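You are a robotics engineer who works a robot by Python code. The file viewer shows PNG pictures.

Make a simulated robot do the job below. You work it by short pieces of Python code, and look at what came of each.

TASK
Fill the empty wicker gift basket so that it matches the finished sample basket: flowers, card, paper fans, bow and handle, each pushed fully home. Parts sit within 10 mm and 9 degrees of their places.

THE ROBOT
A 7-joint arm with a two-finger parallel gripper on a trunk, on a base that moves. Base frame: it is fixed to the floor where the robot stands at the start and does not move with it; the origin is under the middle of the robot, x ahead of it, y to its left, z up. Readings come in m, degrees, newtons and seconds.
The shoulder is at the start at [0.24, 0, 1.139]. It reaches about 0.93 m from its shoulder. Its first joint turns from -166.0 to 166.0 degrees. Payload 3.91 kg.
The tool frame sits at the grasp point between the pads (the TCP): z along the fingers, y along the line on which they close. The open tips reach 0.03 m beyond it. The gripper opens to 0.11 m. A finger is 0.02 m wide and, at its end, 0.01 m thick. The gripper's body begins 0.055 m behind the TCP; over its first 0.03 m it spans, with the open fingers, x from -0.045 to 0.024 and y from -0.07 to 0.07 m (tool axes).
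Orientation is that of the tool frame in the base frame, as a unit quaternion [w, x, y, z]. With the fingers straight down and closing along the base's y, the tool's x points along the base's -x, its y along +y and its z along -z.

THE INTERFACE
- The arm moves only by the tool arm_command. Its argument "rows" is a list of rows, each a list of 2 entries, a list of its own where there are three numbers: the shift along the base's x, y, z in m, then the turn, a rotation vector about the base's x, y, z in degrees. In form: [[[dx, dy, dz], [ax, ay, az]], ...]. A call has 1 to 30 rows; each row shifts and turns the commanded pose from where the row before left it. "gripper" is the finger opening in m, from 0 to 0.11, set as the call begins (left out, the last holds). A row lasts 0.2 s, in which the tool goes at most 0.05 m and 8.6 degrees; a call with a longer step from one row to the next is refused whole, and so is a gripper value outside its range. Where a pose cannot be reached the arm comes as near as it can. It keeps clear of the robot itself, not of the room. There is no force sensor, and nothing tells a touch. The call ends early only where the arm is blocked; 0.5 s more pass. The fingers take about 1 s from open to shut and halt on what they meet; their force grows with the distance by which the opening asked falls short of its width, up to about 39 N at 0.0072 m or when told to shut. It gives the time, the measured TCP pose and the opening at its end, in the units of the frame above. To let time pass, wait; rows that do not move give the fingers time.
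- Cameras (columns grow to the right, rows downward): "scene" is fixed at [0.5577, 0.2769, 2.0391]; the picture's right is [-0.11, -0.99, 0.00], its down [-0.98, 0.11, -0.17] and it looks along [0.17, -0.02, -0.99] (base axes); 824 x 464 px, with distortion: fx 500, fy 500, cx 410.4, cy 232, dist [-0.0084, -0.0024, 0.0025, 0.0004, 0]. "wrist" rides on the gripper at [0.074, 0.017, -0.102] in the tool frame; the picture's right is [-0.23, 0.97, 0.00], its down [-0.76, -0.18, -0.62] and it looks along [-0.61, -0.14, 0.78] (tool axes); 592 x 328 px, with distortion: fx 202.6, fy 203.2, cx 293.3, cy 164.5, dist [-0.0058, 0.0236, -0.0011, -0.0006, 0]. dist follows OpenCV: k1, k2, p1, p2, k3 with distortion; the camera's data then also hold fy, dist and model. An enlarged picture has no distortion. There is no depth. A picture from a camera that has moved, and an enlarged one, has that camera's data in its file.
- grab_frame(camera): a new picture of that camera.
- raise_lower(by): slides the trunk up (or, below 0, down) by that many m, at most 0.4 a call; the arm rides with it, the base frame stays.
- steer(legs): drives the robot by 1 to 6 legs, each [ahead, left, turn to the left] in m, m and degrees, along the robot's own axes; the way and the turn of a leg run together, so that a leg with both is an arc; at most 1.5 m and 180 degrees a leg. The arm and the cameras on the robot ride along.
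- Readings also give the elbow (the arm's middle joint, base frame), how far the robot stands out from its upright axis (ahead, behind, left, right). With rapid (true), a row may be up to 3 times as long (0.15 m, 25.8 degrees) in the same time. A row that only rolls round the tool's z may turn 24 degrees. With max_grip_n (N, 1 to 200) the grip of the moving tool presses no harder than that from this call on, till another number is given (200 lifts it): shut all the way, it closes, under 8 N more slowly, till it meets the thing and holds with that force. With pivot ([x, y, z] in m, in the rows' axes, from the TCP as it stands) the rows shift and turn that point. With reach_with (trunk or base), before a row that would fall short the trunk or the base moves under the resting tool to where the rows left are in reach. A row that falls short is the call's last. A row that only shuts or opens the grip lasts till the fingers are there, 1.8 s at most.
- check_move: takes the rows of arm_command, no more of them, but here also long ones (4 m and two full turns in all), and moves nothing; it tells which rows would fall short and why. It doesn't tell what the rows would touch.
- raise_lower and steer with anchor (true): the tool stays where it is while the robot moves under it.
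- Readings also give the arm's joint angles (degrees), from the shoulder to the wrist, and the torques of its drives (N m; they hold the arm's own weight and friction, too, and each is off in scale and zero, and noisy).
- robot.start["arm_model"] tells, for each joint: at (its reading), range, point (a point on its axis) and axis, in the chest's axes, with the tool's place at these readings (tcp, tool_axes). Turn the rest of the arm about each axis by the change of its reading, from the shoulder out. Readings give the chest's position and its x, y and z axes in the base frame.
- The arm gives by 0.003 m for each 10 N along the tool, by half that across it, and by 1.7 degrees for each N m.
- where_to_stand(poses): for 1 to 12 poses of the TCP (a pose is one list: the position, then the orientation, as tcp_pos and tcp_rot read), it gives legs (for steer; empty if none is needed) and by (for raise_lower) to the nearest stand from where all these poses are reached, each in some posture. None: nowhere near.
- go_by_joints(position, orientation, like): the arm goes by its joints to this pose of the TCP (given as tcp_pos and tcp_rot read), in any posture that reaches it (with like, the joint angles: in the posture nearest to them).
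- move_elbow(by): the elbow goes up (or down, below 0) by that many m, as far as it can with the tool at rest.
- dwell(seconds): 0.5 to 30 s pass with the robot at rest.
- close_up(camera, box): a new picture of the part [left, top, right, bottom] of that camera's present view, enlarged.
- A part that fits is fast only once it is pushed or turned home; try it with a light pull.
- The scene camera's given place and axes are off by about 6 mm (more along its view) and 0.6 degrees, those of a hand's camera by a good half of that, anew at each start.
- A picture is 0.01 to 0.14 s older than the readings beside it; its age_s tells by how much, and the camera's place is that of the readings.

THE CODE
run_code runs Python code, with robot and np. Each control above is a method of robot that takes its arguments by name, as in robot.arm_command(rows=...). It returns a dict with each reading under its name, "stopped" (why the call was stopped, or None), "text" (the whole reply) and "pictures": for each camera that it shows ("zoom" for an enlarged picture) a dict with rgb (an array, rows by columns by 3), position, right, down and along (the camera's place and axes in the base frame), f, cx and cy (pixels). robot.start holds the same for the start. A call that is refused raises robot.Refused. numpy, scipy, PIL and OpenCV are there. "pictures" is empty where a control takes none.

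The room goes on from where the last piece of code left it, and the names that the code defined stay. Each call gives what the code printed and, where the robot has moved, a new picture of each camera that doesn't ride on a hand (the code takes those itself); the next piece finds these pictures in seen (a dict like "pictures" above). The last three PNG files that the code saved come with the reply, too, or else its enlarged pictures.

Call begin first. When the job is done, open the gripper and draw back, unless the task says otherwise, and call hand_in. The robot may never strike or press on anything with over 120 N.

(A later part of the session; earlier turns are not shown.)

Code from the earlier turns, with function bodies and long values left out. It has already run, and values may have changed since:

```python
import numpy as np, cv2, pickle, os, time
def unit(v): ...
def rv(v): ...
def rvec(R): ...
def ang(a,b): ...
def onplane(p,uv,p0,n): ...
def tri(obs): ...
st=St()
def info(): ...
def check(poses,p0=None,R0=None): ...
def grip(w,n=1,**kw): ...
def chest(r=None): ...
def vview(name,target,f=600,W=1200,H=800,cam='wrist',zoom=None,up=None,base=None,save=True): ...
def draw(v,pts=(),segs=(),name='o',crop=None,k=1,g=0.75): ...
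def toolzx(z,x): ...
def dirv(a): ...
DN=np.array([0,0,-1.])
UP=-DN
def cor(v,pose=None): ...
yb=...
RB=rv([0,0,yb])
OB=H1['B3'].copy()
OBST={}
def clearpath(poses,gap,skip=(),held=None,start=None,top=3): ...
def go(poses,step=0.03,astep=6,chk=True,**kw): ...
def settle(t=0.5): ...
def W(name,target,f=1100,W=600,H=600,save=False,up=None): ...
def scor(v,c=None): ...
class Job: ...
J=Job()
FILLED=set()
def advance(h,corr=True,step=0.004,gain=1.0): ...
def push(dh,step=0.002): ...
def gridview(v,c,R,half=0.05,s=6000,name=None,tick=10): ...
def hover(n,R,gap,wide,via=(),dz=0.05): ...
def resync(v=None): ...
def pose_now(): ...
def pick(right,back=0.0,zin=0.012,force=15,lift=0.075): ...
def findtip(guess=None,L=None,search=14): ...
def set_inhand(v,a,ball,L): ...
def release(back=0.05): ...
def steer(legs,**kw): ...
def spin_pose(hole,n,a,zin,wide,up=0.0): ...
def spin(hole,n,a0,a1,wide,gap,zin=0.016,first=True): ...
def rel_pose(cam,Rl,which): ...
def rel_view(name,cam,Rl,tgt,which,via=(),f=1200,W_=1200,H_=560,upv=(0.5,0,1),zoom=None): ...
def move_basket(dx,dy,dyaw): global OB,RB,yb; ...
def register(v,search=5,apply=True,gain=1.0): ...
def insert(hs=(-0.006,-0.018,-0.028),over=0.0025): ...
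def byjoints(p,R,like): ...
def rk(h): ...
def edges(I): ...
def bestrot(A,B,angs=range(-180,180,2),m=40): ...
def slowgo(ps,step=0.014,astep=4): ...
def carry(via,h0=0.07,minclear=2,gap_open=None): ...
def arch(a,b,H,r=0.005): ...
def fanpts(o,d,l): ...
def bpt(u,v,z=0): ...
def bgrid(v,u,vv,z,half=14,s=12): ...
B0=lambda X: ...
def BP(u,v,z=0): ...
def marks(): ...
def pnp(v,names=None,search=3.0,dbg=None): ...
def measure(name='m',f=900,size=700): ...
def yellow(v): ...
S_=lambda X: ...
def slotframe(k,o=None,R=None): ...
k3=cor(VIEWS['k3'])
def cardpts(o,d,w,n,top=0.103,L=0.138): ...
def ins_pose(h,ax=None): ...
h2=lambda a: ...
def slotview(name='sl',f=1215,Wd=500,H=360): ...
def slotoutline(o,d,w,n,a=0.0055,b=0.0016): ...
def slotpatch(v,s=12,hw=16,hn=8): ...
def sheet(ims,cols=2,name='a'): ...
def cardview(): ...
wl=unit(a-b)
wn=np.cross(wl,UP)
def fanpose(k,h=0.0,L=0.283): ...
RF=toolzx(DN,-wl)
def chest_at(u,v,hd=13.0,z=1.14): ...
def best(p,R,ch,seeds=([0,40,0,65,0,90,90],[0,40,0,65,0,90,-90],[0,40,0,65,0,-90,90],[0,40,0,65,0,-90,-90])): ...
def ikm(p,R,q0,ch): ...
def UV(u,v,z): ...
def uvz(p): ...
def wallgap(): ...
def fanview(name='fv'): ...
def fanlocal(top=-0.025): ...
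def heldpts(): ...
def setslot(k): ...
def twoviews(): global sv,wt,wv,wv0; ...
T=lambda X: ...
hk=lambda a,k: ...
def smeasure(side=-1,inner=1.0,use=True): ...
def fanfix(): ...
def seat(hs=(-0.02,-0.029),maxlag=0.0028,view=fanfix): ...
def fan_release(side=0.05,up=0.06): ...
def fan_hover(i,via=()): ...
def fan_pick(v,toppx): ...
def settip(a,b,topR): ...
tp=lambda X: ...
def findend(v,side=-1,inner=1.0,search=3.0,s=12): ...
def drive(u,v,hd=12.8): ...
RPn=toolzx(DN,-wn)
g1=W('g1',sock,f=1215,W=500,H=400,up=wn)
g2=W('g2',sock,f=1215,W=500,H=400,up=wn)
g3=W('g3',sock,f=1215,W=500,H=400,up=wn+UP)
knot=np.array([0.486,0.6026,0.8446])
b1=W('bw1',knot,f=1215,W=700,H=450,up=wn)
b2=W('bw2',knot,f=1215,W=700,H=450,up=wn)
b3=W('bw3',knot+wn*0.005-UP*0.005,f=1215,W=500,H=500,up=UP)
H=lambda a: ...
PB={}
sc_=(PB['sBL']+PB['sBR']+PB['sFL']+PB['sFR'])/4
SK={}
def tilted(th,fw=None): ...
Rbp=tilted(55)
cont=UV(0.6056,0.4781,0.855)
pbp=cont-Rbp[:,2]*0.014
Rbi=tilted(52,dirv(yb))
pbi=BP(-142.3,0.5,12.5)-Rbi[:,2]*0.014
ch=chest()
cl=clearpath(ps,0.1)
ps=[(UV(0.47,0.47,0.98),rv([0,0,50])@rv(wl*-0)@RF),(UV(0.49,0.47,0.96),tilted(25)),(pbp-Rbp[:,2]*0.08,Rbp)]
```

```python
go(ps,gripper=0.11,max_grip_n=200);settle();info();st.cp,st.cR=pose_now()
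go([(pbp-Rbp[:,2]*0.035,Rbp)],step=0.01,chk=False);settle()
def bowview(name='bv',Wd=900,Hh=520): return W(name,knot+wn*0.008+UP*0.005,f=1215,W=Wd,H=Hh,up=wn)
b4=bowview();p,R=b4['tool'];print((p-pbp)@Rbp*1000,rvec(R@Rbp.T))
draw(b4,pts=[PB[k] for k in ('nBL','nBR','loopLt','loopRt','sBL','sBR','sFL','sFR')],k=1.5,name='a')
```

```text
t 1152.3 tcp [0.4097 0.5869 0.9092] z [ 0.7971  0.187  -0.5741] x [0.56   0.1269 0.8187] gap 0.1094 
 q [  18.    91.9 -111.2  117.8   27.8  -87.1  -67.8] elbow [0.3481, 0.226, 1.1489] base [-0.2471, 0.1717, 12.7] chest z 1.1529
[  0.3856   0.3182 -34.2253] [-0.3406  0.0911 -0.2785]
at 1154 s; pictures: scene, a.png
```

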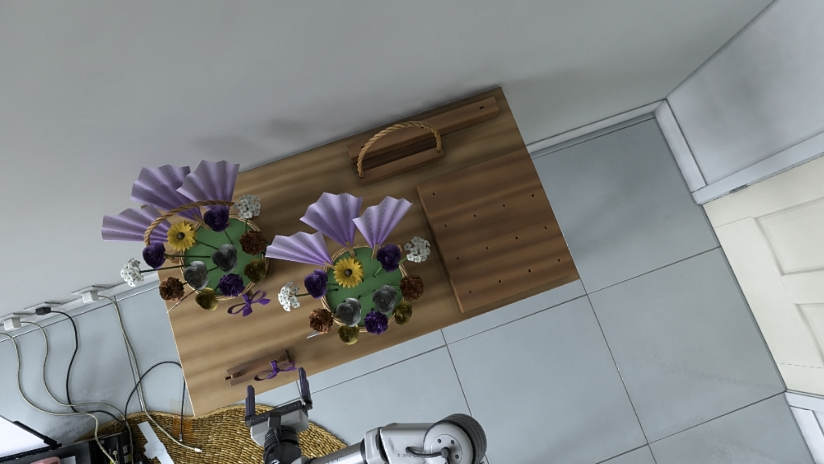

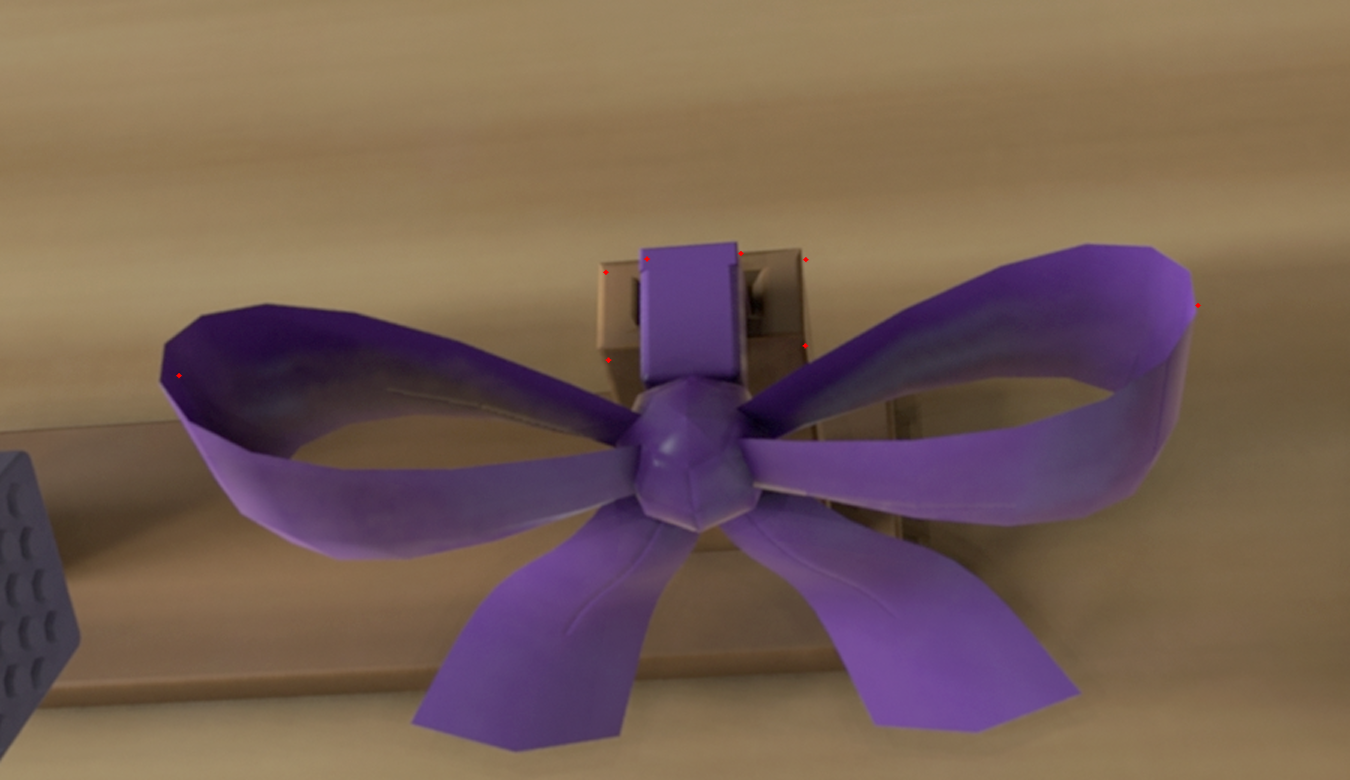

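```python
pbp2=pbp+wl*0.0009+wn*0.001
st.cp,st.cR=b4['tool'][0].copy(),b4['tool'][1].copy()
go([(pbp2-Rbp[:,2]*0.012,Rbp)],step=0.006,chk=False);settle();st.cp=pose_now()[0]
go([(pbp2,Rbp)],step=0.005,chk=False);settle()
b5=bowview(Wd=1000);p,R=b5['tool'];print((p-pbp2)@Rbp*1000,rvec(R@Rbp.T))
grip(0.096,max_grip_n=5);settle();b5b=bowview(Wd=1000)
sheet([draw(b5,name=None),draw(b5b,name=None)],cols=1);print(st.gap)
```

```text
[-0.1406 -0.5944  0.6419] [0.1388 0.0365 0.1233]
0.0971
at 1160 s; pictures: scene, a.png
```

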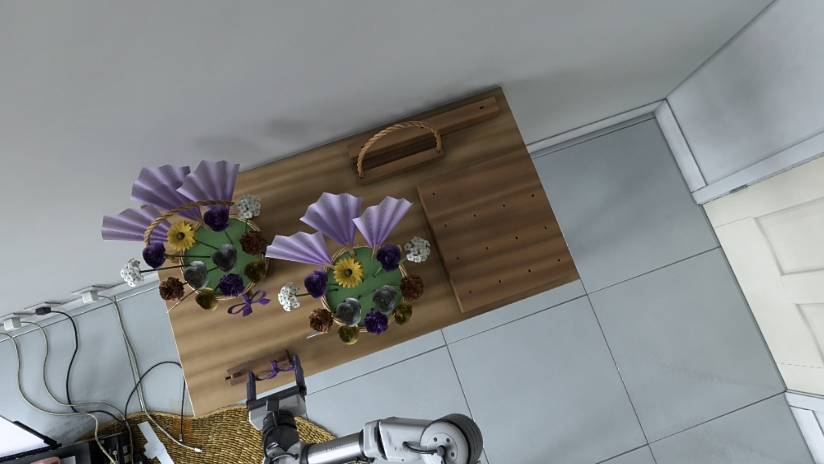

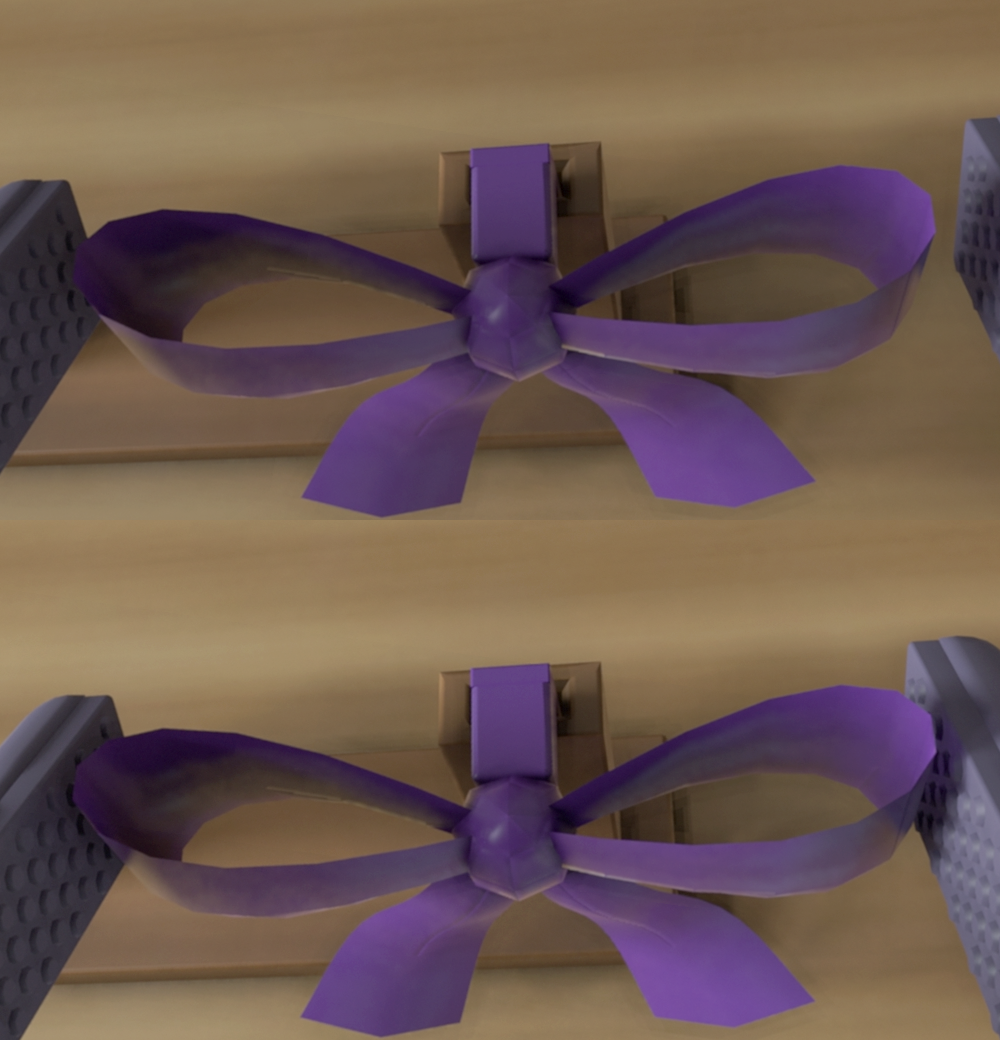

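```python
grip(0.078,max_grip_n=5);settle(0.8);g0=st.gap;b6=bowview(Wd=1000)
if g0>0.082:
    grip(0.078,max_grip_n=12);settle()
b7=bowview(Wd=1000);print(g0,st.gap,(b7['tool'][0]-b5['tool'][0])@Rbp*1000)
sheet([draw(b6,name=None),draw(b7,name=None)],cols=1)
```

```text
0.0888 0.0885 [ 0.9126 -0.4265  0.0909]
at 1163 s; pictures: scene, a.png
```

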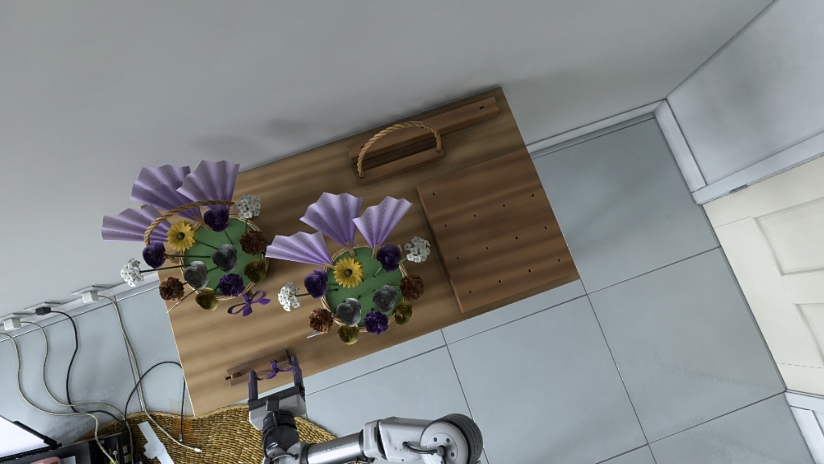

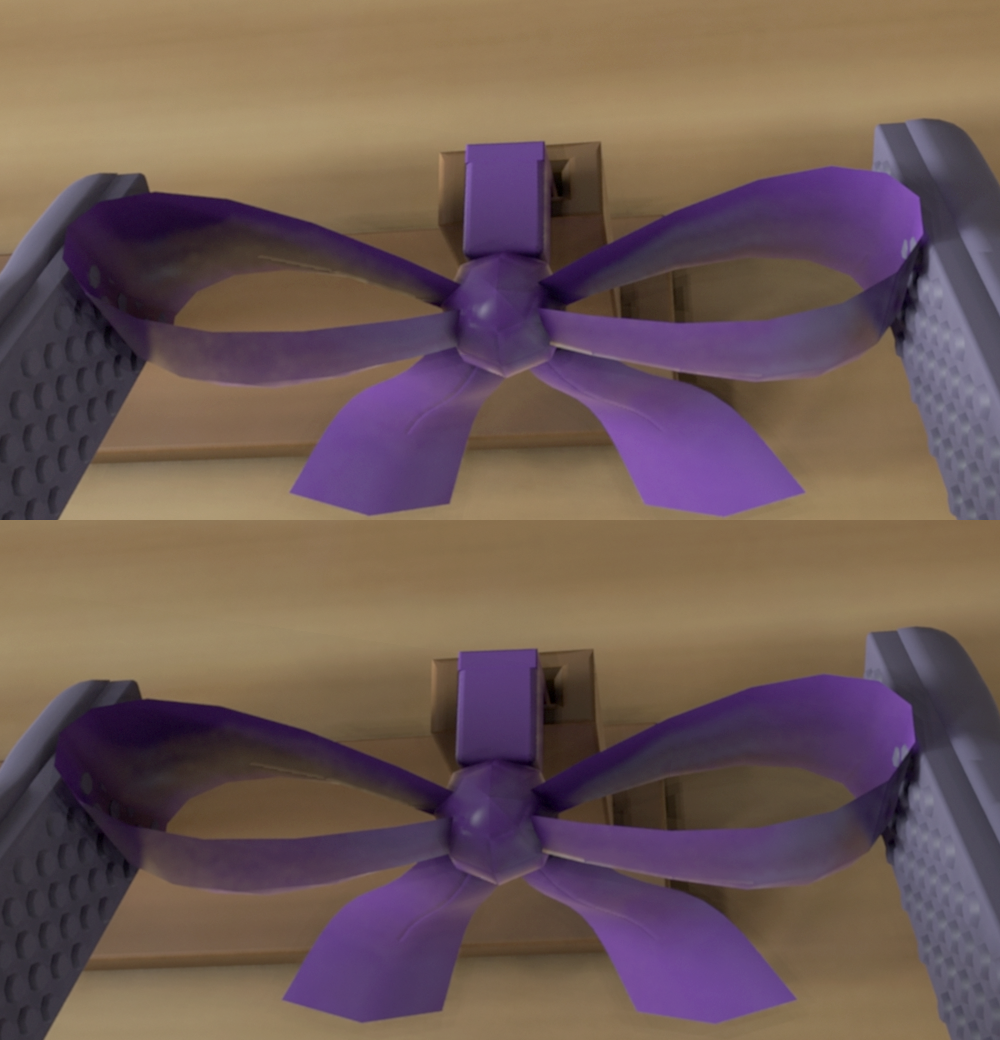

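```python
J.held_gap=st.gap;J.name='bow';c0=st.cp.copy();J.gp=b7['tool'];ims=[]
def bowfix(Wd=1000,Hh=420):
    v0=vview('bf',st.p+st.R@np.array([0.003,0,0.026]),f=1215,W=Wd,H=Hh,up=st.R[:,0],save=False);return cor(v0,(np.zeros(3),np.eye(3)))
bf0=bowfix();ld=unit(UP-wn*0.03)
for h in (0.008,0.018,0.032):
    go([(c0+ld*h,Rbp)],step=0.003,chk=False);settle()
    v=bowfix();ims.append(draw(v,name=None,crop=(250,0,800,420)));print(h,st.gap,(uvz(pose_now()[0])-uvz(J.gp[0]))*1000)
sheet([draw(bf0,name=None,crop=(250,0,800,420))]+ims)
```

```text
0.008 0.0885 [-0.4  0.2  7.5]
0.018 0.0885 [-1.5 -1.1 18.2]
0.032 0.0885 [-2.2 -0.1 30.7]
at 1168 s; pictures: scene, a.png
```

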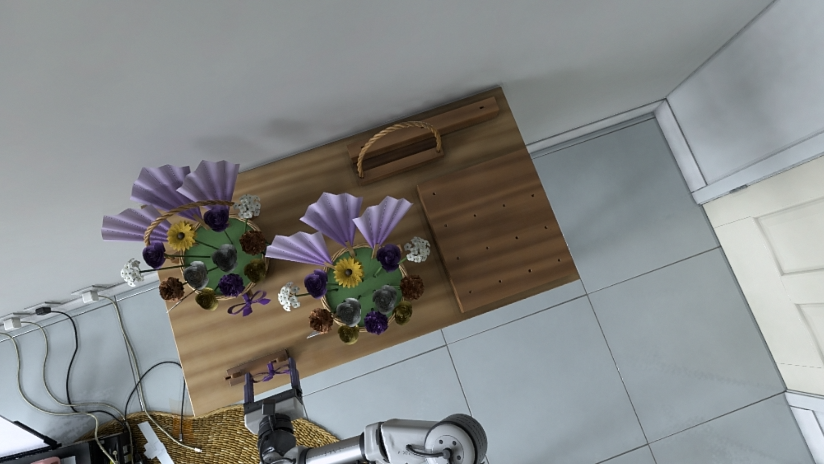

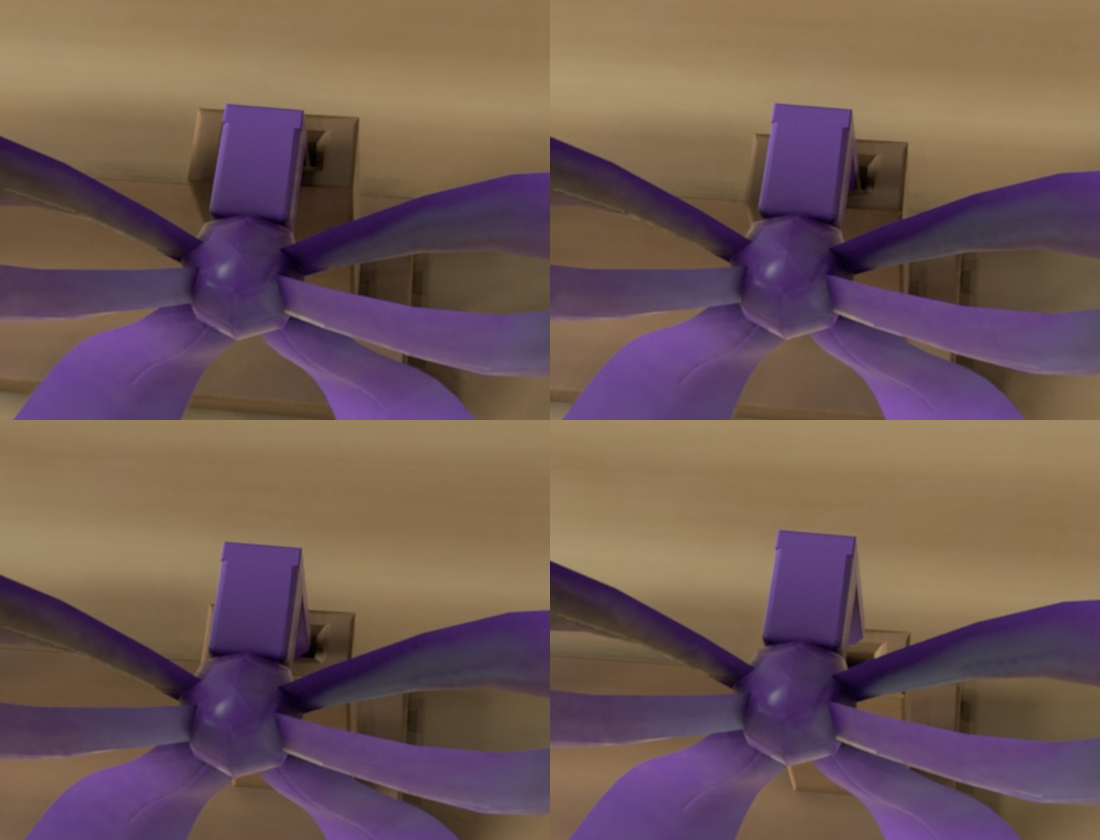

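```python
OBST.pop('bow',None)
Rr=rv(wn*-40)@Rbp
ps=[(st.cp+UP*0.04,Rbp),(st.cp+UP*0.06,Rr)];print(clearpath(ps,0.0885),check(ps))
slowgo(ps);settle();info()
wv0=vview('bf',st.p+st.R@np.array([0.003,0,0.035]),f=1215,W=300,H=260,up=st.R[:,0],save=False);wv=cor(wv0);wt=cor(wv0,(np.zeros(3),np.eye(3)))
sv=scor(vview('cs',st.p+st.R@np.array([0,0,0.03]),f=3000,W=300,H=250,cam='scene',save=False,up=wn))
draw(wv,k=4,name='a',g=0.55);draw(sv,k=4,name='b',g=0.6)
```

```text
[(61.0, 'p_card', 'tipA', 1), (68.0, 'stand', 'tipB', 0), (90.8, 'p_M1', 'tipA', 1)] every row is in reach
t 1172.2 tcp [0.4718 0.5993 0.9541] z [ 0.8817 -0.1708 -0.4398] x [0.4378 0.6436 0.6277] gap 0.0885 
 q [   3.1  101.8 -117.2   98.9   43.3  -96.8  -99.3] elbow [0.3335, 0.3139, 1.2116] base [-0.2471, 0.1717, 12.7] chest z 1.1527
at 1172 s; pictures: scene, a.png, b.png
```

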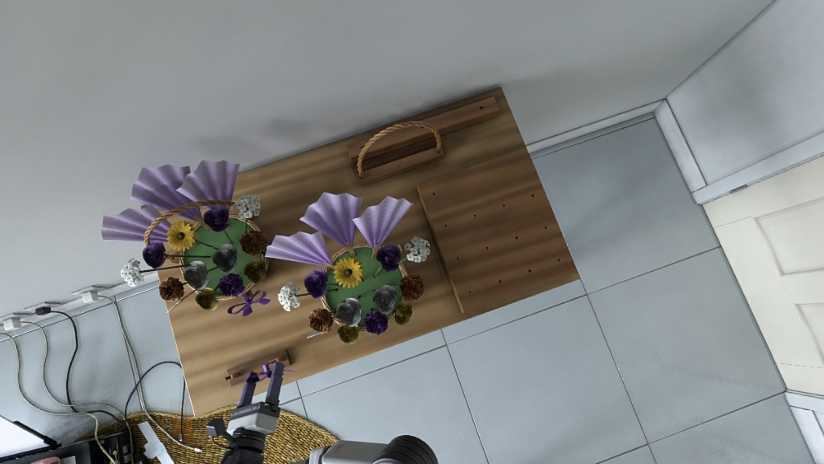

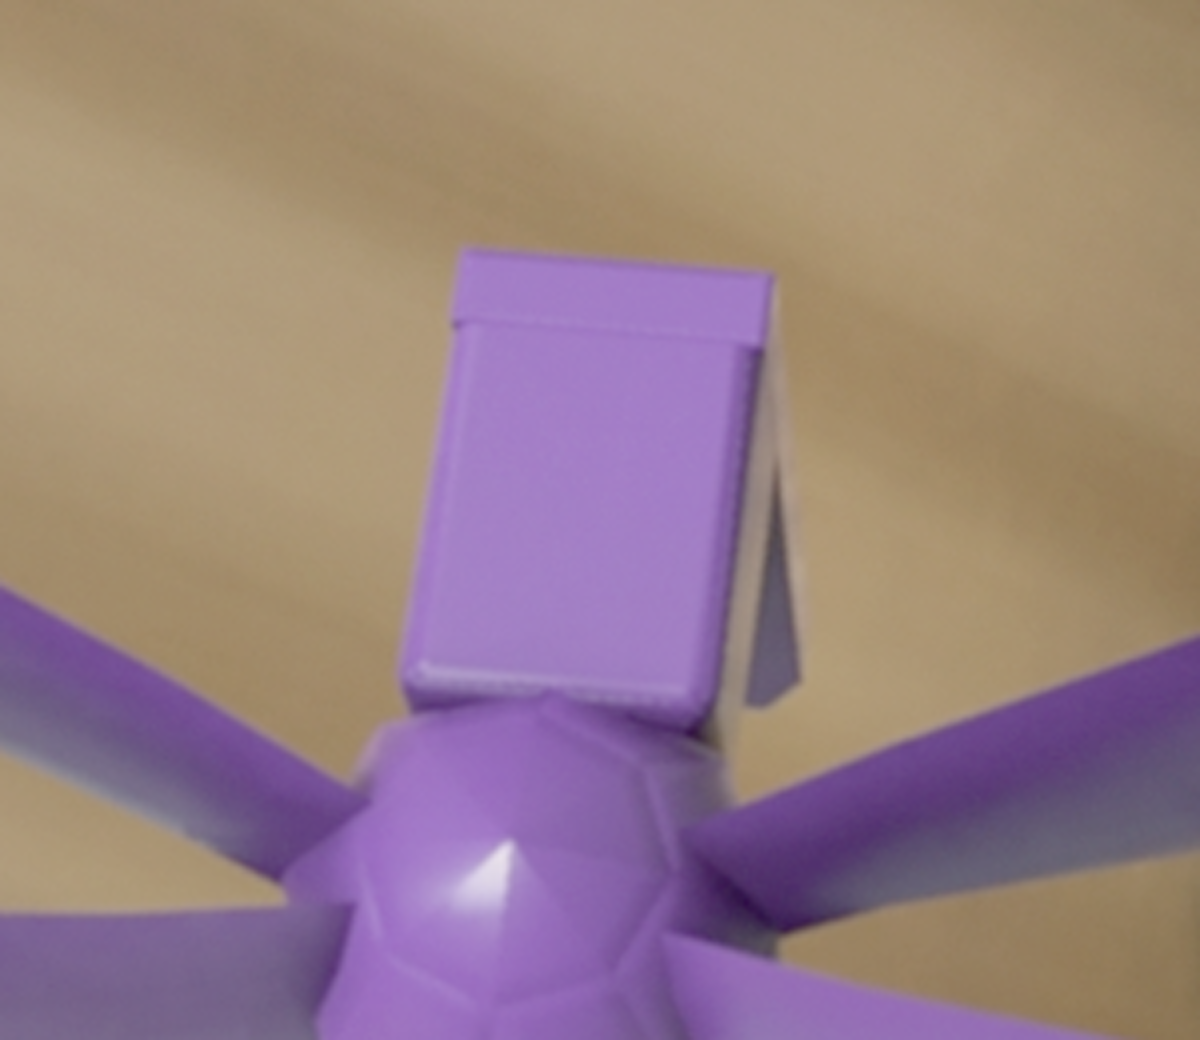

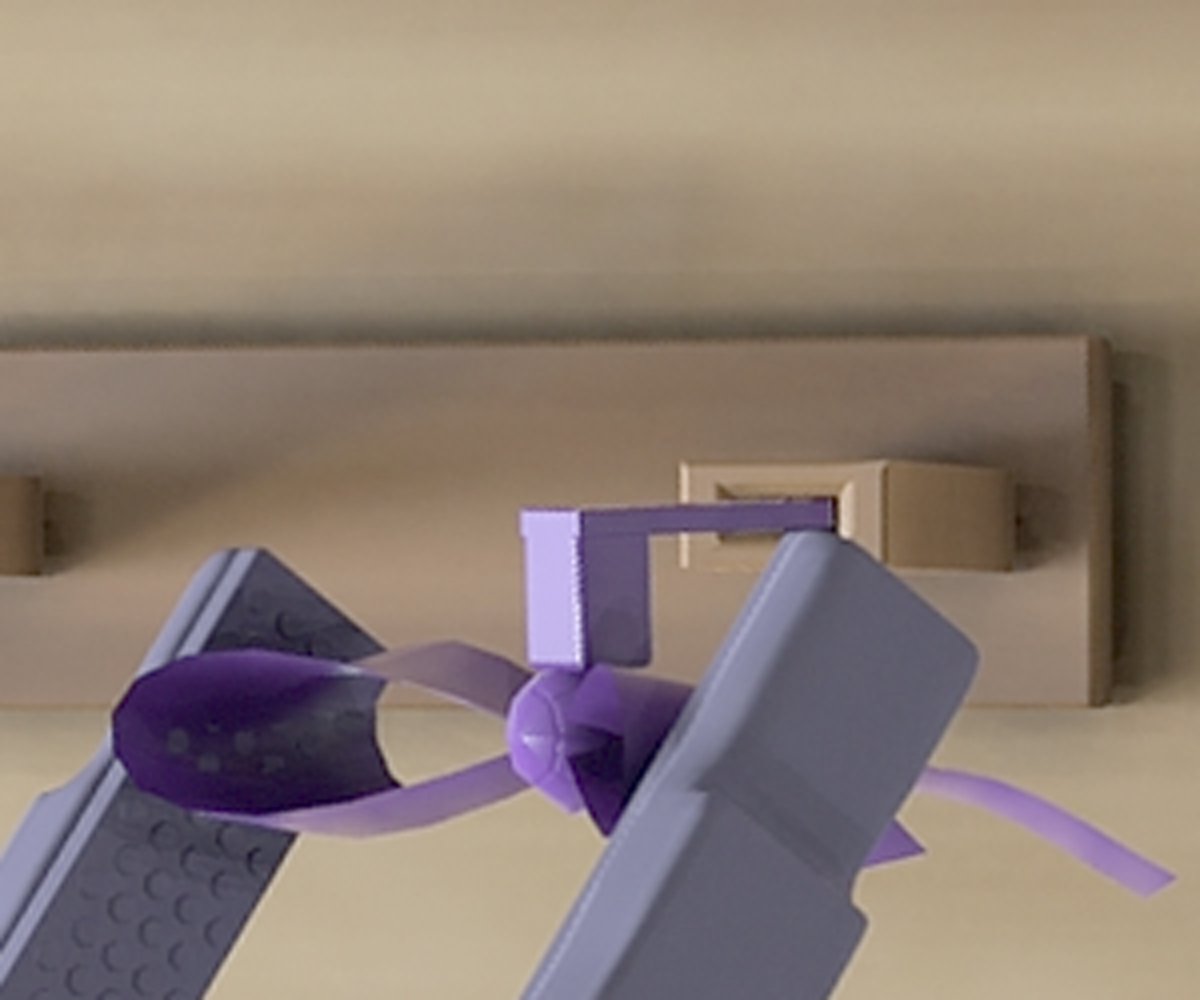

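```python
p,R=wv['tool'];Tt=lambda X:R.T@(X-p)
TB={}
for nme,a,b in [('BL',(463,248),(521,509)),('BR',(775,271),(581,510)),('FR',(765,347),(582,537)),('FL',(453,323),(521,535)),('shFR',(802,682),(830,526)),('tipFR',(766,708),(839,526))]:
    X,r=tri([(wv,hk(a,4)),(sv,hk(b,4))]);TB[nme]=Tt(X);print(nme,(TB[nme]*1000).round(1),r.round(2),'in upright frame',((Rbi@TB[nme])@RB*1000).round(1))
e3=unit(TB['FR']-TB['shFR']);e2=unit(TB['BL']+TB['FL']-TB['BR']-TB['FR']);print('len',np.linalg.norm(TB['FR']-TB['shFR']),np.linalg.norm(TB['BL']-TB['BR']),ang(e2,e3))
print('e3',(Rbi@e3)@RB,'e2',(Rbi@e2)@RB)
```

```text
BL [ 8.8 -4.4 34.6] [0.26 0.26] in upright frame [ 32.7   4.4 -14.4]
BR [ 8.6  5.6 34.5] [0.16 0.16] in upright frame [ 32.5  -5.6 -14.5]
FR [ 6.9  5.5 32.5] [0.21 0.21] in upright frame [ 29.9  -5.5 -14.5]
FL [ 7.3 -4.5 32.5] [0.37 0.37] in upright frame [ 30.1   4.5 -14.3]
shFR [-15.4   5.5  49.9] [0.07 0.07] in upright frame [ 29.8  -5.5 -42.8]
tipFR [-17.1   4.1  51. ] [0.04 0.04] in upright frame [ 29.7  -4.1 -44.9]
len 0.02828042919926288 0.010002848425613426 88.96913800395899
e3 [0.0009 0.0021 1.    ] e2 [0.0239 0.9996 0.0158]
at 1172 s; pictures: none, as the robot has not moved
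```

```python
e2=unit(e2-e3*(e2@e3));e1=np.cross(e2,e3);Eb=np.array([e1,e2,e3]).T   # bow axes in tool frame
J.tip=TB['shFR']+e2*0.005+e1*0.0013-e3*0.0021;J.dir=-e3;print(J.tip*1000)
J.Rins=RB@Eb.T;print(rvec(J.Rins@Rbi.T))
J.ax=(BP(-121.1,0.5,-4.1),UP.copy());J.w=RB[:,1];J.n=RB[:,0];J.hole='bow';J.soff=np.zeros(3);J.bias=np.zeros(3)
def bowlocal():
    P=[[0,y,z,1.3] for y in (-3.7,0,3.7) for z in np.arange(2,30,3)]+[[x,y,26.4,4] for x in (-3,-8,-13) for y in (-1,1)]+[[-21,0,25.5,8]]
    for s in (1,-1):
        for y,r,z0,z1 in [(12,4.5,23,33),(22,8,21,38),(32,9.5,20,44),(39,6,21,49)]:
            P+=[[-21.5,s*y,z,r] for z in np.linspace(z0+r*0.3,z1-r*0.3,4)]
        P+=[[-24,s*10,10,6],[-25,s*20,-5,8],[-30,s*30,-20,9]]
    return np.array(P,float)/1000
def heldpts():
    P=bowlocal();return np.c_[J.tip+P[:,:3]@Eb.T,P[:,3]]
pre=lambda du,h:(ins_pose(h)[0]+J.n*du,J.Rins)
ps=[(UV(0.53,0.45,0.95),Rbp),(UV(0.51,0.33,0.94),J.Rins),pre(-0.06,0.01),pre(-0.02,0.007)]
print(clearpath(ps,0.0885,held=heldpts(),top=4),check(ps+[ins_pose(0.005),ins_pose(-0.021)]))
print(clearpath([ins_pose(0.005),ins_pose(-0.02)],0.0885,held=heldpts(),start=ps[-1],top=5))
slowgo(ps);settle();info()
o,d=J.ax
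def sockdraw(v,k=3,crop=None):
    C=[o+J.n*a+J.w*b for a,b in [(-0.0034,-0.0071),(0.0034,-0.0071),(0.0034,0.0071),(-0.0034,0.0071)]]
    p,R=v['tool'];pts=[p+R@TB[k_] for k_ in ('BL','BR','shFR')]+[o+J.n*-0.006+J.w*y for y in (-0.0097,0.0097)]
    return draw(v,pts=pts,segs=[(C[i],C[(i+1)%4]) for i in range(4)],k=k,name=None,g=0.6,crop=crop)
v=W('so',o,f=1215,W=400,H=330,up=J.n);p,R=v['tool'];print((p+R@J.tip-o)@RB*1000)
sheet([sockdraw(v)],cols=1)
```

```text
[-16.1491   0.5816  52.2776]
[ 0.1322 -0.0197  1.3698]
[(19.3, 'p_F3', 'tipA', 3), (20.9, 'basket', 'held', 3), (21.3, 'p_F1', 'tipB', 3), (22.8, 'p_F2', 'held', 3)] every row is in reach
[(0.9, 'basket', 'held', 1), (7.9, 'p_F3', 'tipA', 0), (9.5, 'p_F1', 'tipB', 0), (16.7, 'p_F2', 'held', 0), (53.4, 'p_S', 'tipA', 0)]
t 1180.7 tcp [0.5014 0.3409 0.9171] z [ 0.7615  0.2051 -0.6149] x [0.5942 0.158  0.7886] gap 0.0885 
 q [  59.3  101.1 -115.   127.7   22.8  -55.2  -81.4] elbow [0.2577, -0.0119, 1.2076] base [-0.2471, 0.1717, 12.7] chest z 1.1527
[-18.8554   0.1485   7.2074]
at 1181 s; pictures: scene, a.png
```

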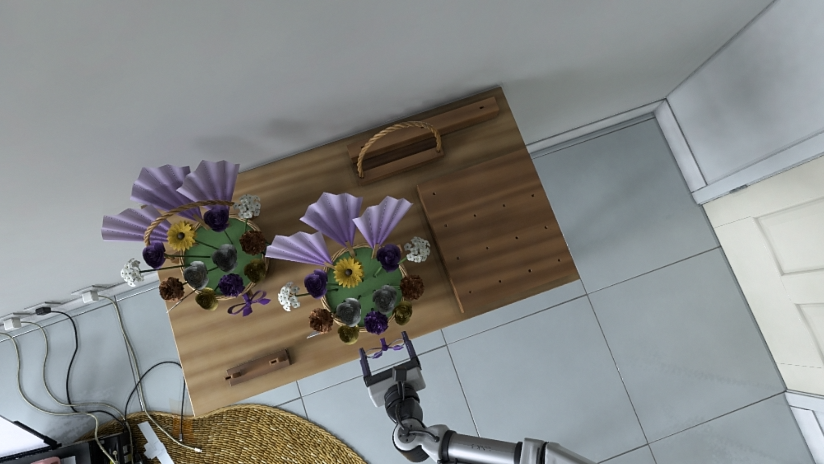

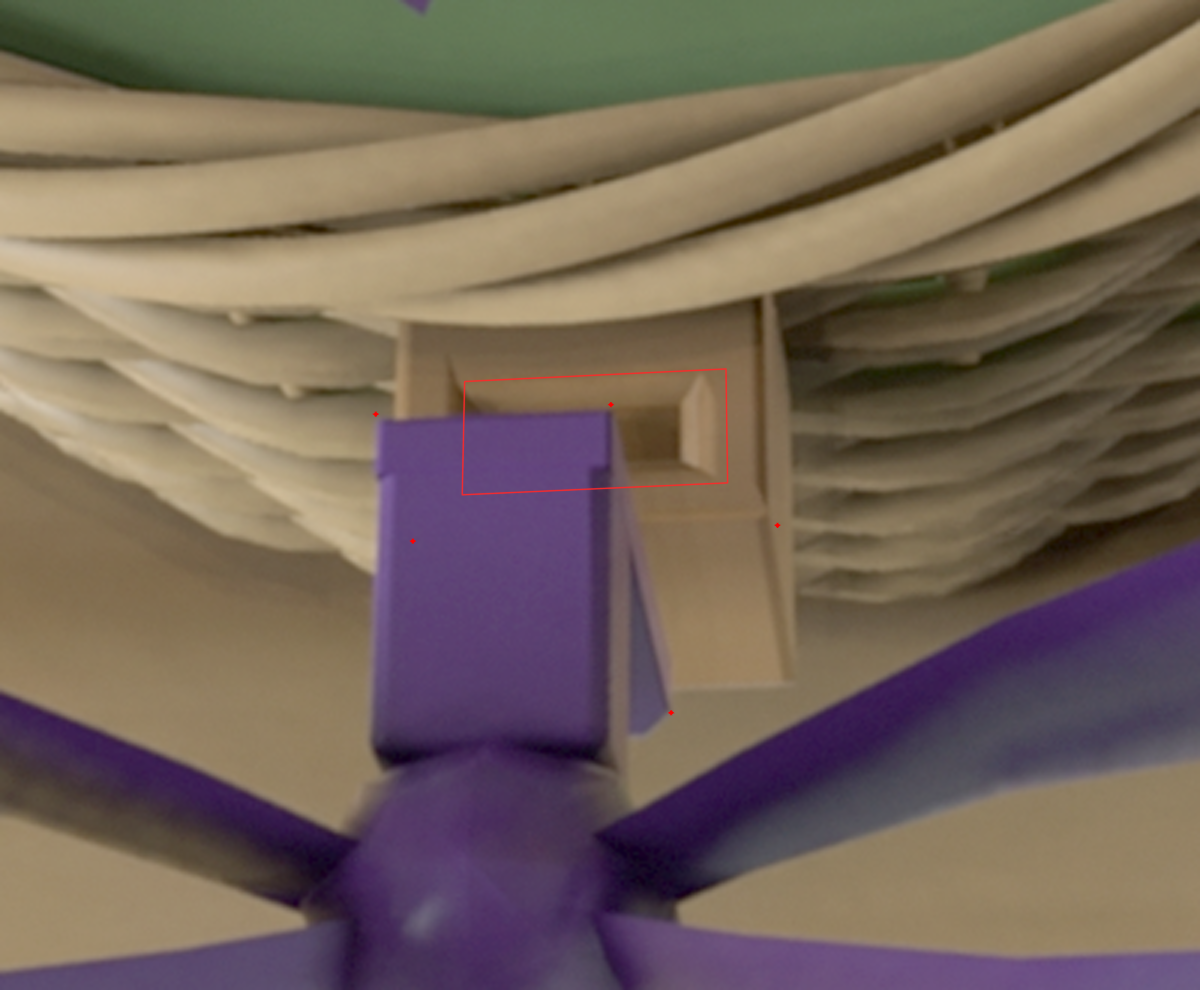

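```python
im,gw,gn=slotpatch(v,hn=12)
iw=np.argmin(abs(gw-(-5.4+0.7)));jn=np.argmin(abs(gn-0.55))
TPL=np.log(im[jn-84:jn+84,iw+6:iw+90,:].astype('f4')+10)
def findend(v,side=-1,inner=1.0,search=3.0,s=12):
    im,gw,gn=slotpatch(v,s,hn=12,hw=18);L=np.log(im.astype('f4')+10)
    hp=lambda a:(a-cv2.GaussianBlur(a,(0,0),8)).mean(-1)
    S=cv2.matchTemplate(hp(L),hp(TPL),cv2.TM_CCOEFF_NORMED)
    ii,jj=np.mgrid[:S.shape[0],:S.shape[1]];S[(abs(gw[np.maximum(jj-6,0)]+5.4)>3)|(abs(gn[ii+84])>3)]=-1
    i,j=np.unravel_index(S.argmax(),S.shape);return gw[j-6],gn[i+84],S[i,j]
def bmeasure(use=True):
    o,d=J.ax;v0=vview('sl',o+d*0.003,f=1215,W=300,H=260,up=J.n,save=False);v=cor(v0);p,R=v['tool'];sc=0
    if use:
        a,b,sc=findend(v)
        if sc>0.45: J.soff=-(J.w*(a+5.4)+J.n*b)/1000
    p=p+J.soff;v=cor(v0,(p,R));tip=p+R@J.tip;h=(tip-o)@d;lat=tip-o-d*h
    J.m=dict(p=p,R=R,h=h,lat=lat-J.bias,v=v,ang=rvec(J.Rins@R.T))
    print('sc %.2f off(w,n) %.1f %.1f | h %.1f lat(w,n) %.2f %.2f ang %s | lag %.1f gap %.1f'%(sc,J.soff@J.w*1000,J.soff@J.n*1000,h*1000,lat@J.w*1000,lat@J.n*1000,J.m['ang'].round(1),(p-st.cp)@d*1000,st.gap*1000),st.tq[:4])
    return sockdraw(v,k=2)
J.bias=J.n*-0.0004
ims=[bmeasure()];st.cp=J.m['p']-J.soff;st.cR=J.m['R'].copy()
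J.m['lat']=J.m['lat']+J.n*0.004
advance(0.006,gain=1.0);ims.append(bmeasure())
advance(0.004,gain=0.85);ims.append(bmeasure())
sheet(ims)
```

```text
sc 0.93 off(w,n) -0.7 -0.7 | h 7.2 lat(w,n) -0.58 -19.52 ang [-0.1  0.1  0.1] | lag 0.2 gap 88.5 [ 0.08 12.96  9.3  -0.07]
sc 0.69 off(w,n) -0.2 -0.2 | h 4.9 lat(w,n) 0.03 -3.93 ang [-0.   0.1 -0.4] | lag -1.2 gap 88.5 [-0.23 13.37  9.   -0.07]
sc 0.60 off(w,n) 0.4 0.3 | h 5.1 lat(w,n) 0.34 -0.95 ang [0.1 0.1 0.1] | lag -0.1 gap 88.5 [-0.03 13.5   9.25 -0.06]
at 1183 s; pictures: scene, a.png
```

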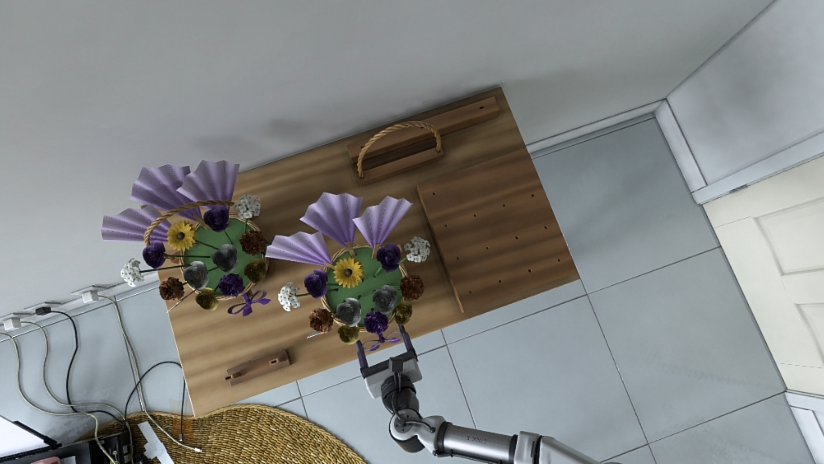

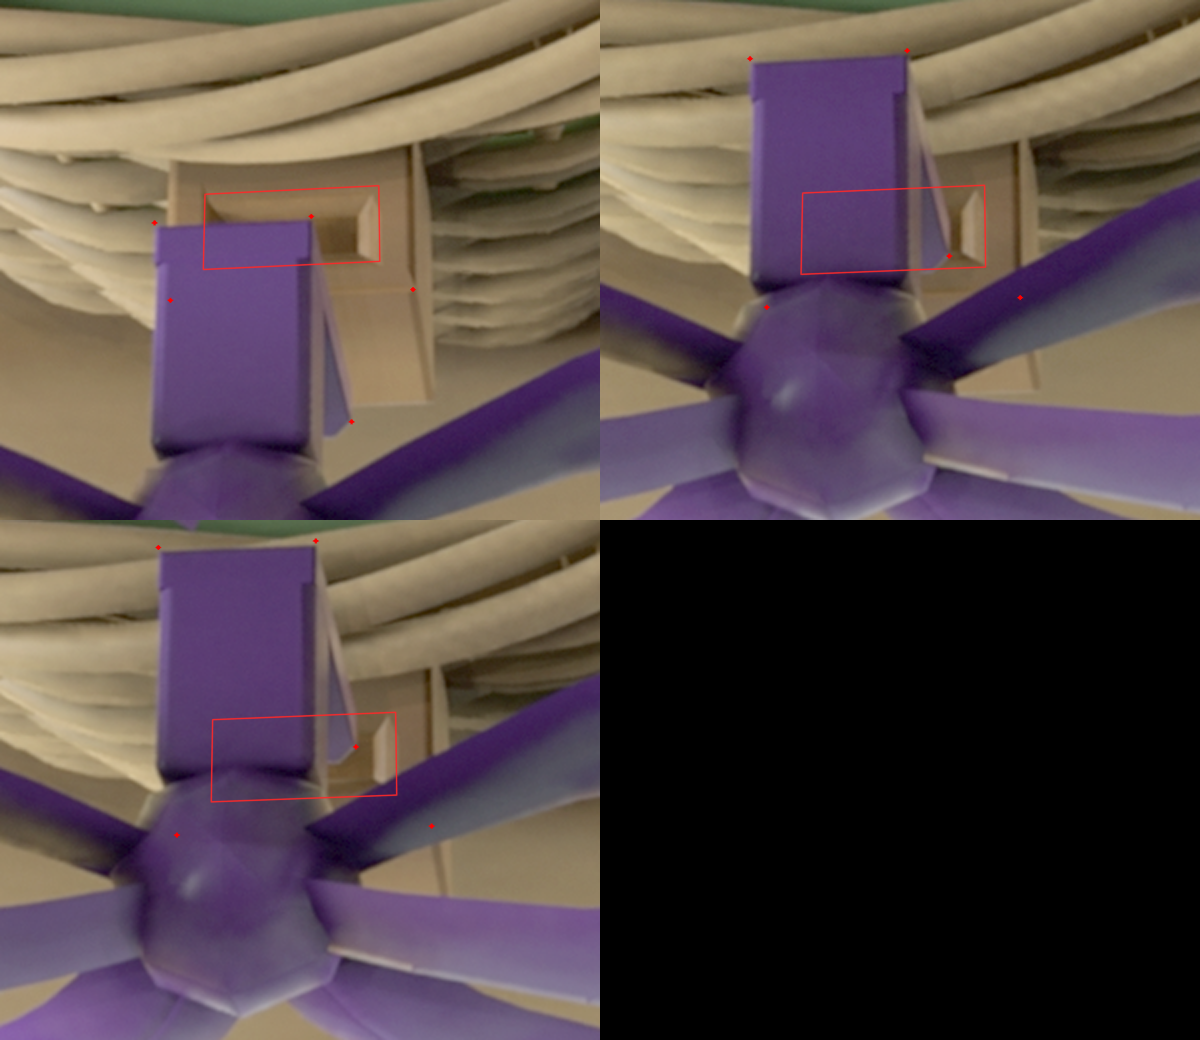

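```python
J.bias=J.n*0.0002;J.m['lat']=J.m['lat']-J.n*0.0006
ims=[]
advance(0.0015,gain=0.8);ims.append(bmeasure())
if np.linalg.norm(J.m['lat'])<0.001:
    for h in (-0.003,-0.008):
        advance(h,gain=0.4 if h>-0.004 else 0.1);ims.append(bmeasure())
        if J.m['h']-h>0.002: print('LAG');break
sheet(ims)
```

```text
sc 0.61 off(w,n) -0.3 0.5 | h -0.2 lat(w,n) 0.05 -0.08 ang [0.  0.1 0.2] | lag -1.8 gap 88.5 [ 0.1  14.17  9.09 -0.49]
sc 0.65 off(w,n) -0.2 0.0 | h -1.9 lat(w,n) 0.05 0.03 ang [0.1 0.1 0.1] | lag -0.7 gap 88.5 [ 0.09 13.68  9.31 -0.28]
sc 0.64 off(w,n) -0.5 0.2 | h -8.2 lat(w,n) 0.31 0.39 ang [0.  0.1 0.1] | lag -0.9 gap 88.5 [-0.01 13.34  9.35  0.11]
at 1187 s; pictures: scene, a.png
```

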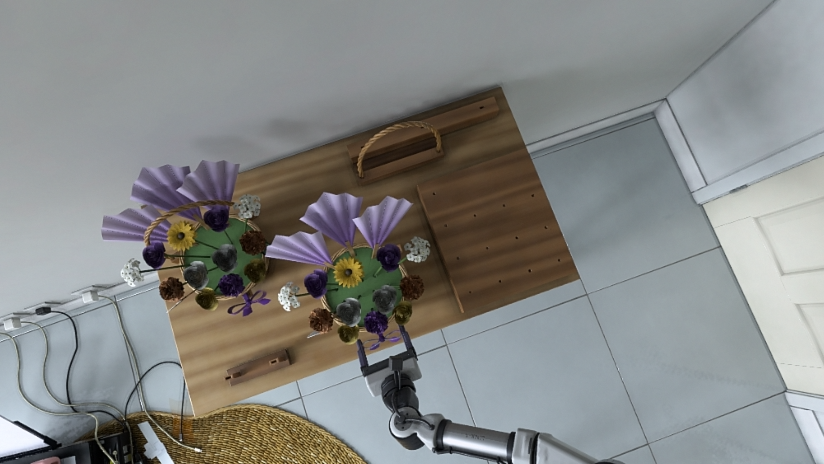

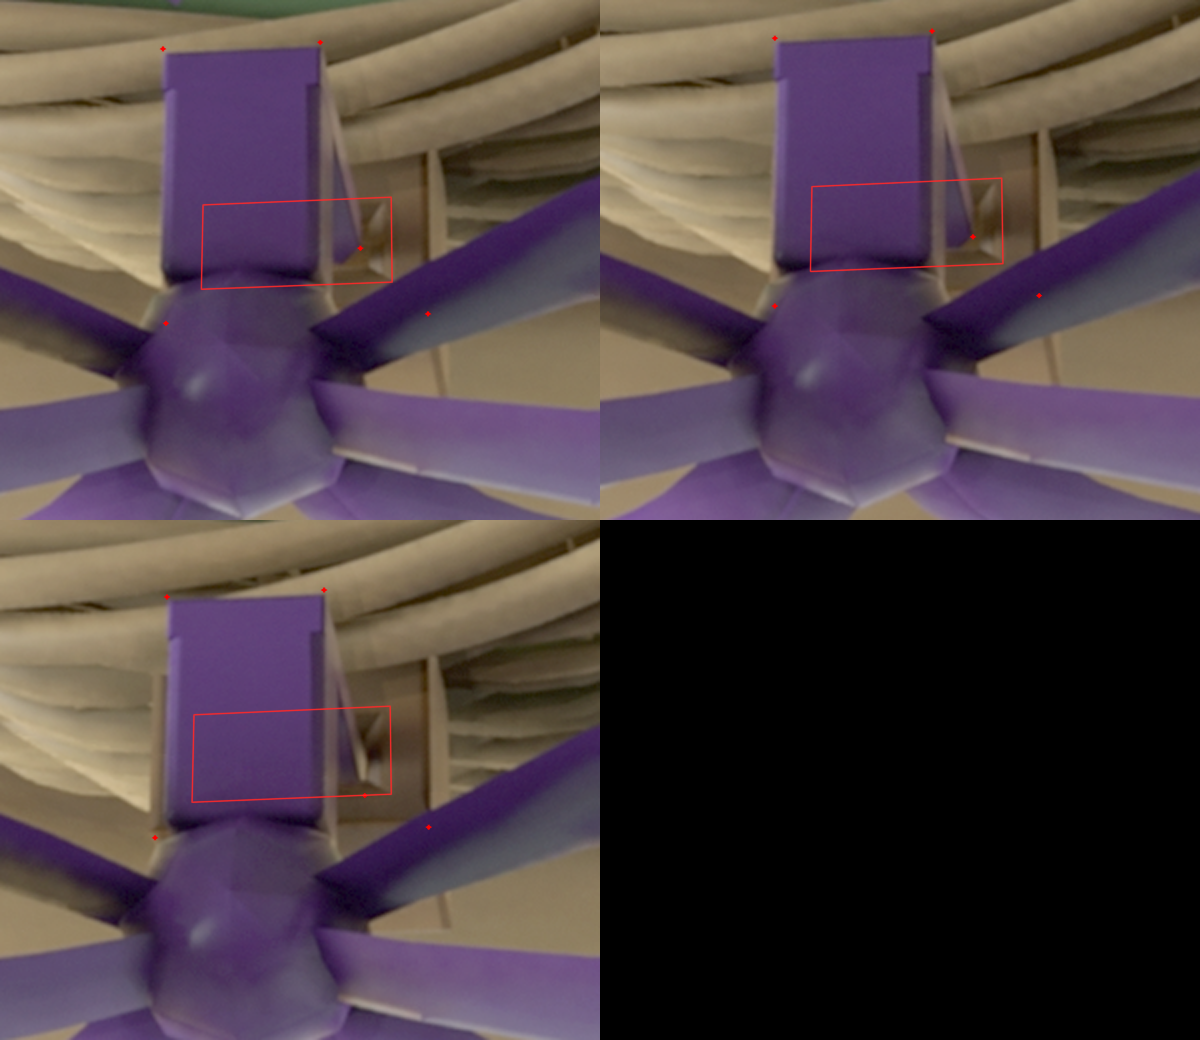

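```python
ims=[];J.bias=np.zeros(3)
advance(-0.016,gain=0.2);ims.append(bmeasure());l0=(J.m['p']-st.cp)@UP
for k in range(5):
    go([(st.cp-UP*(0.003 if k==0 else 0.002),st.cR)],step=0.003,chk=False);settle()
    ims.append(bmeasure());lag=(J.m['p']-st.cp)@UP-l0
    if lag>0.002 or J.m['h']<-0.0235: break
J.lag=lag;sheet(ims[-4:])
```

```text
sc 0.66 off(w,n) -0.7 0.6 | h -18.0 lat(w,n) 0.44 0.44 ang [0.  0.1 0.1] | lag -2.9 gap 88.5 [-0.21 13.86  9.95 -0.03]
sc 0.68 off(w,n) -0.9 0.1 | h -19.8 lat(w,n) 0.36 0.09 ang [-0.   0.1  0.2] | lag -1.7 gap 88.5 [ 0.17 13.57  9.83  0.09]
sc 0.72 off(w,n) -0.7 -0.5 | h -20.4 lat(w,n) 0.47 0.14 ang [-0.   0.5  0.1] | lag -0.5 gap 88.5 [ 0.4  12.15  7.62  0.58]
at 1190 s; pictures: scene, a.png
```

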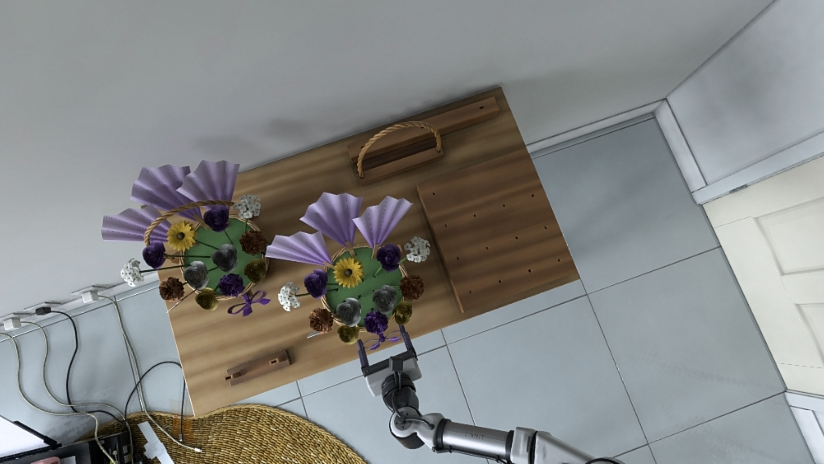

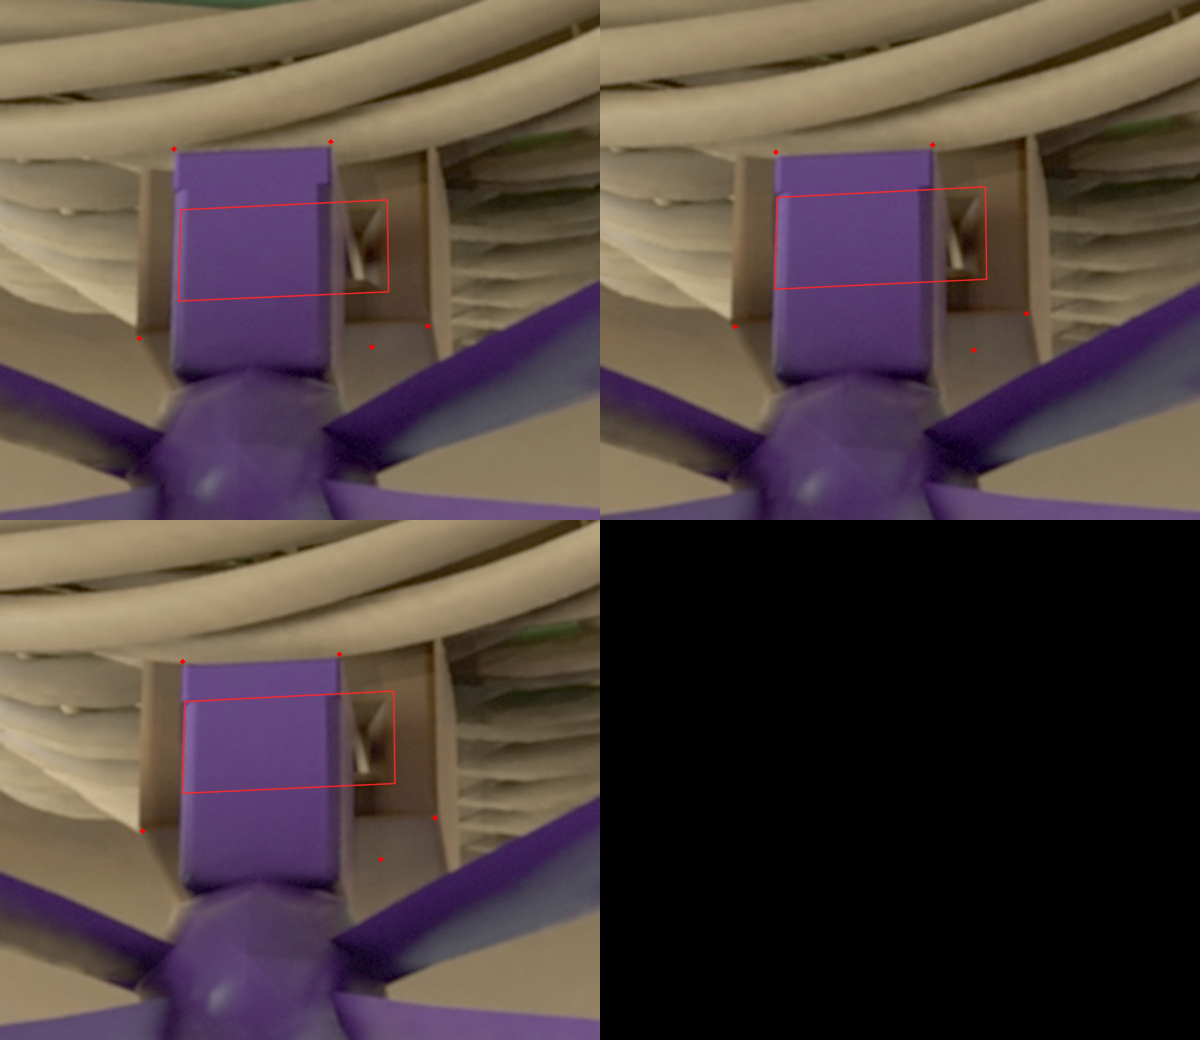

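```python
go([(st.cp+UP*0.0012,st.cR)],step=0.003,chk=False);settle()
grip(0.106,max_grip_n=200);settle();a=draw(bowfix(),name=None)
ps=[(st.cp-st.cR[:,2]*0.03,st.cR),(st.cp-st.cR[:,2]*0.06,st.cR)];print(check(ps));go(ps,step=0.01);settle()
P=bowlocal();OBST['p_bow']=np.c_[J.ax[0]-UP*0.0204+P[:,:3]@RB.T,P[:,3]];FILLED.add('bow')
v=W('x',BP(-135,0,0),f=1000,W=1000,H=600,up=J.n)
sheet([a,draw(v,name=None)],cols=1);info()
```

```text
every row is in reach
t 1194.5 tcp [0.4745 0.3321 0.9267] z [ 0.7615  0.2051 -0.6149] x [0.5942 0.158  0.7886] gap 0.1058 
 q [  62.3  102.4 -114.2  133.1   22.3  -57.3  -80.5] elbow [0.2421, -0.0231, 1.2152] base [-0.2471, 0.1717, 12.7] chest z 1.1527
at 1194 s; pictures: scene, a.png
```

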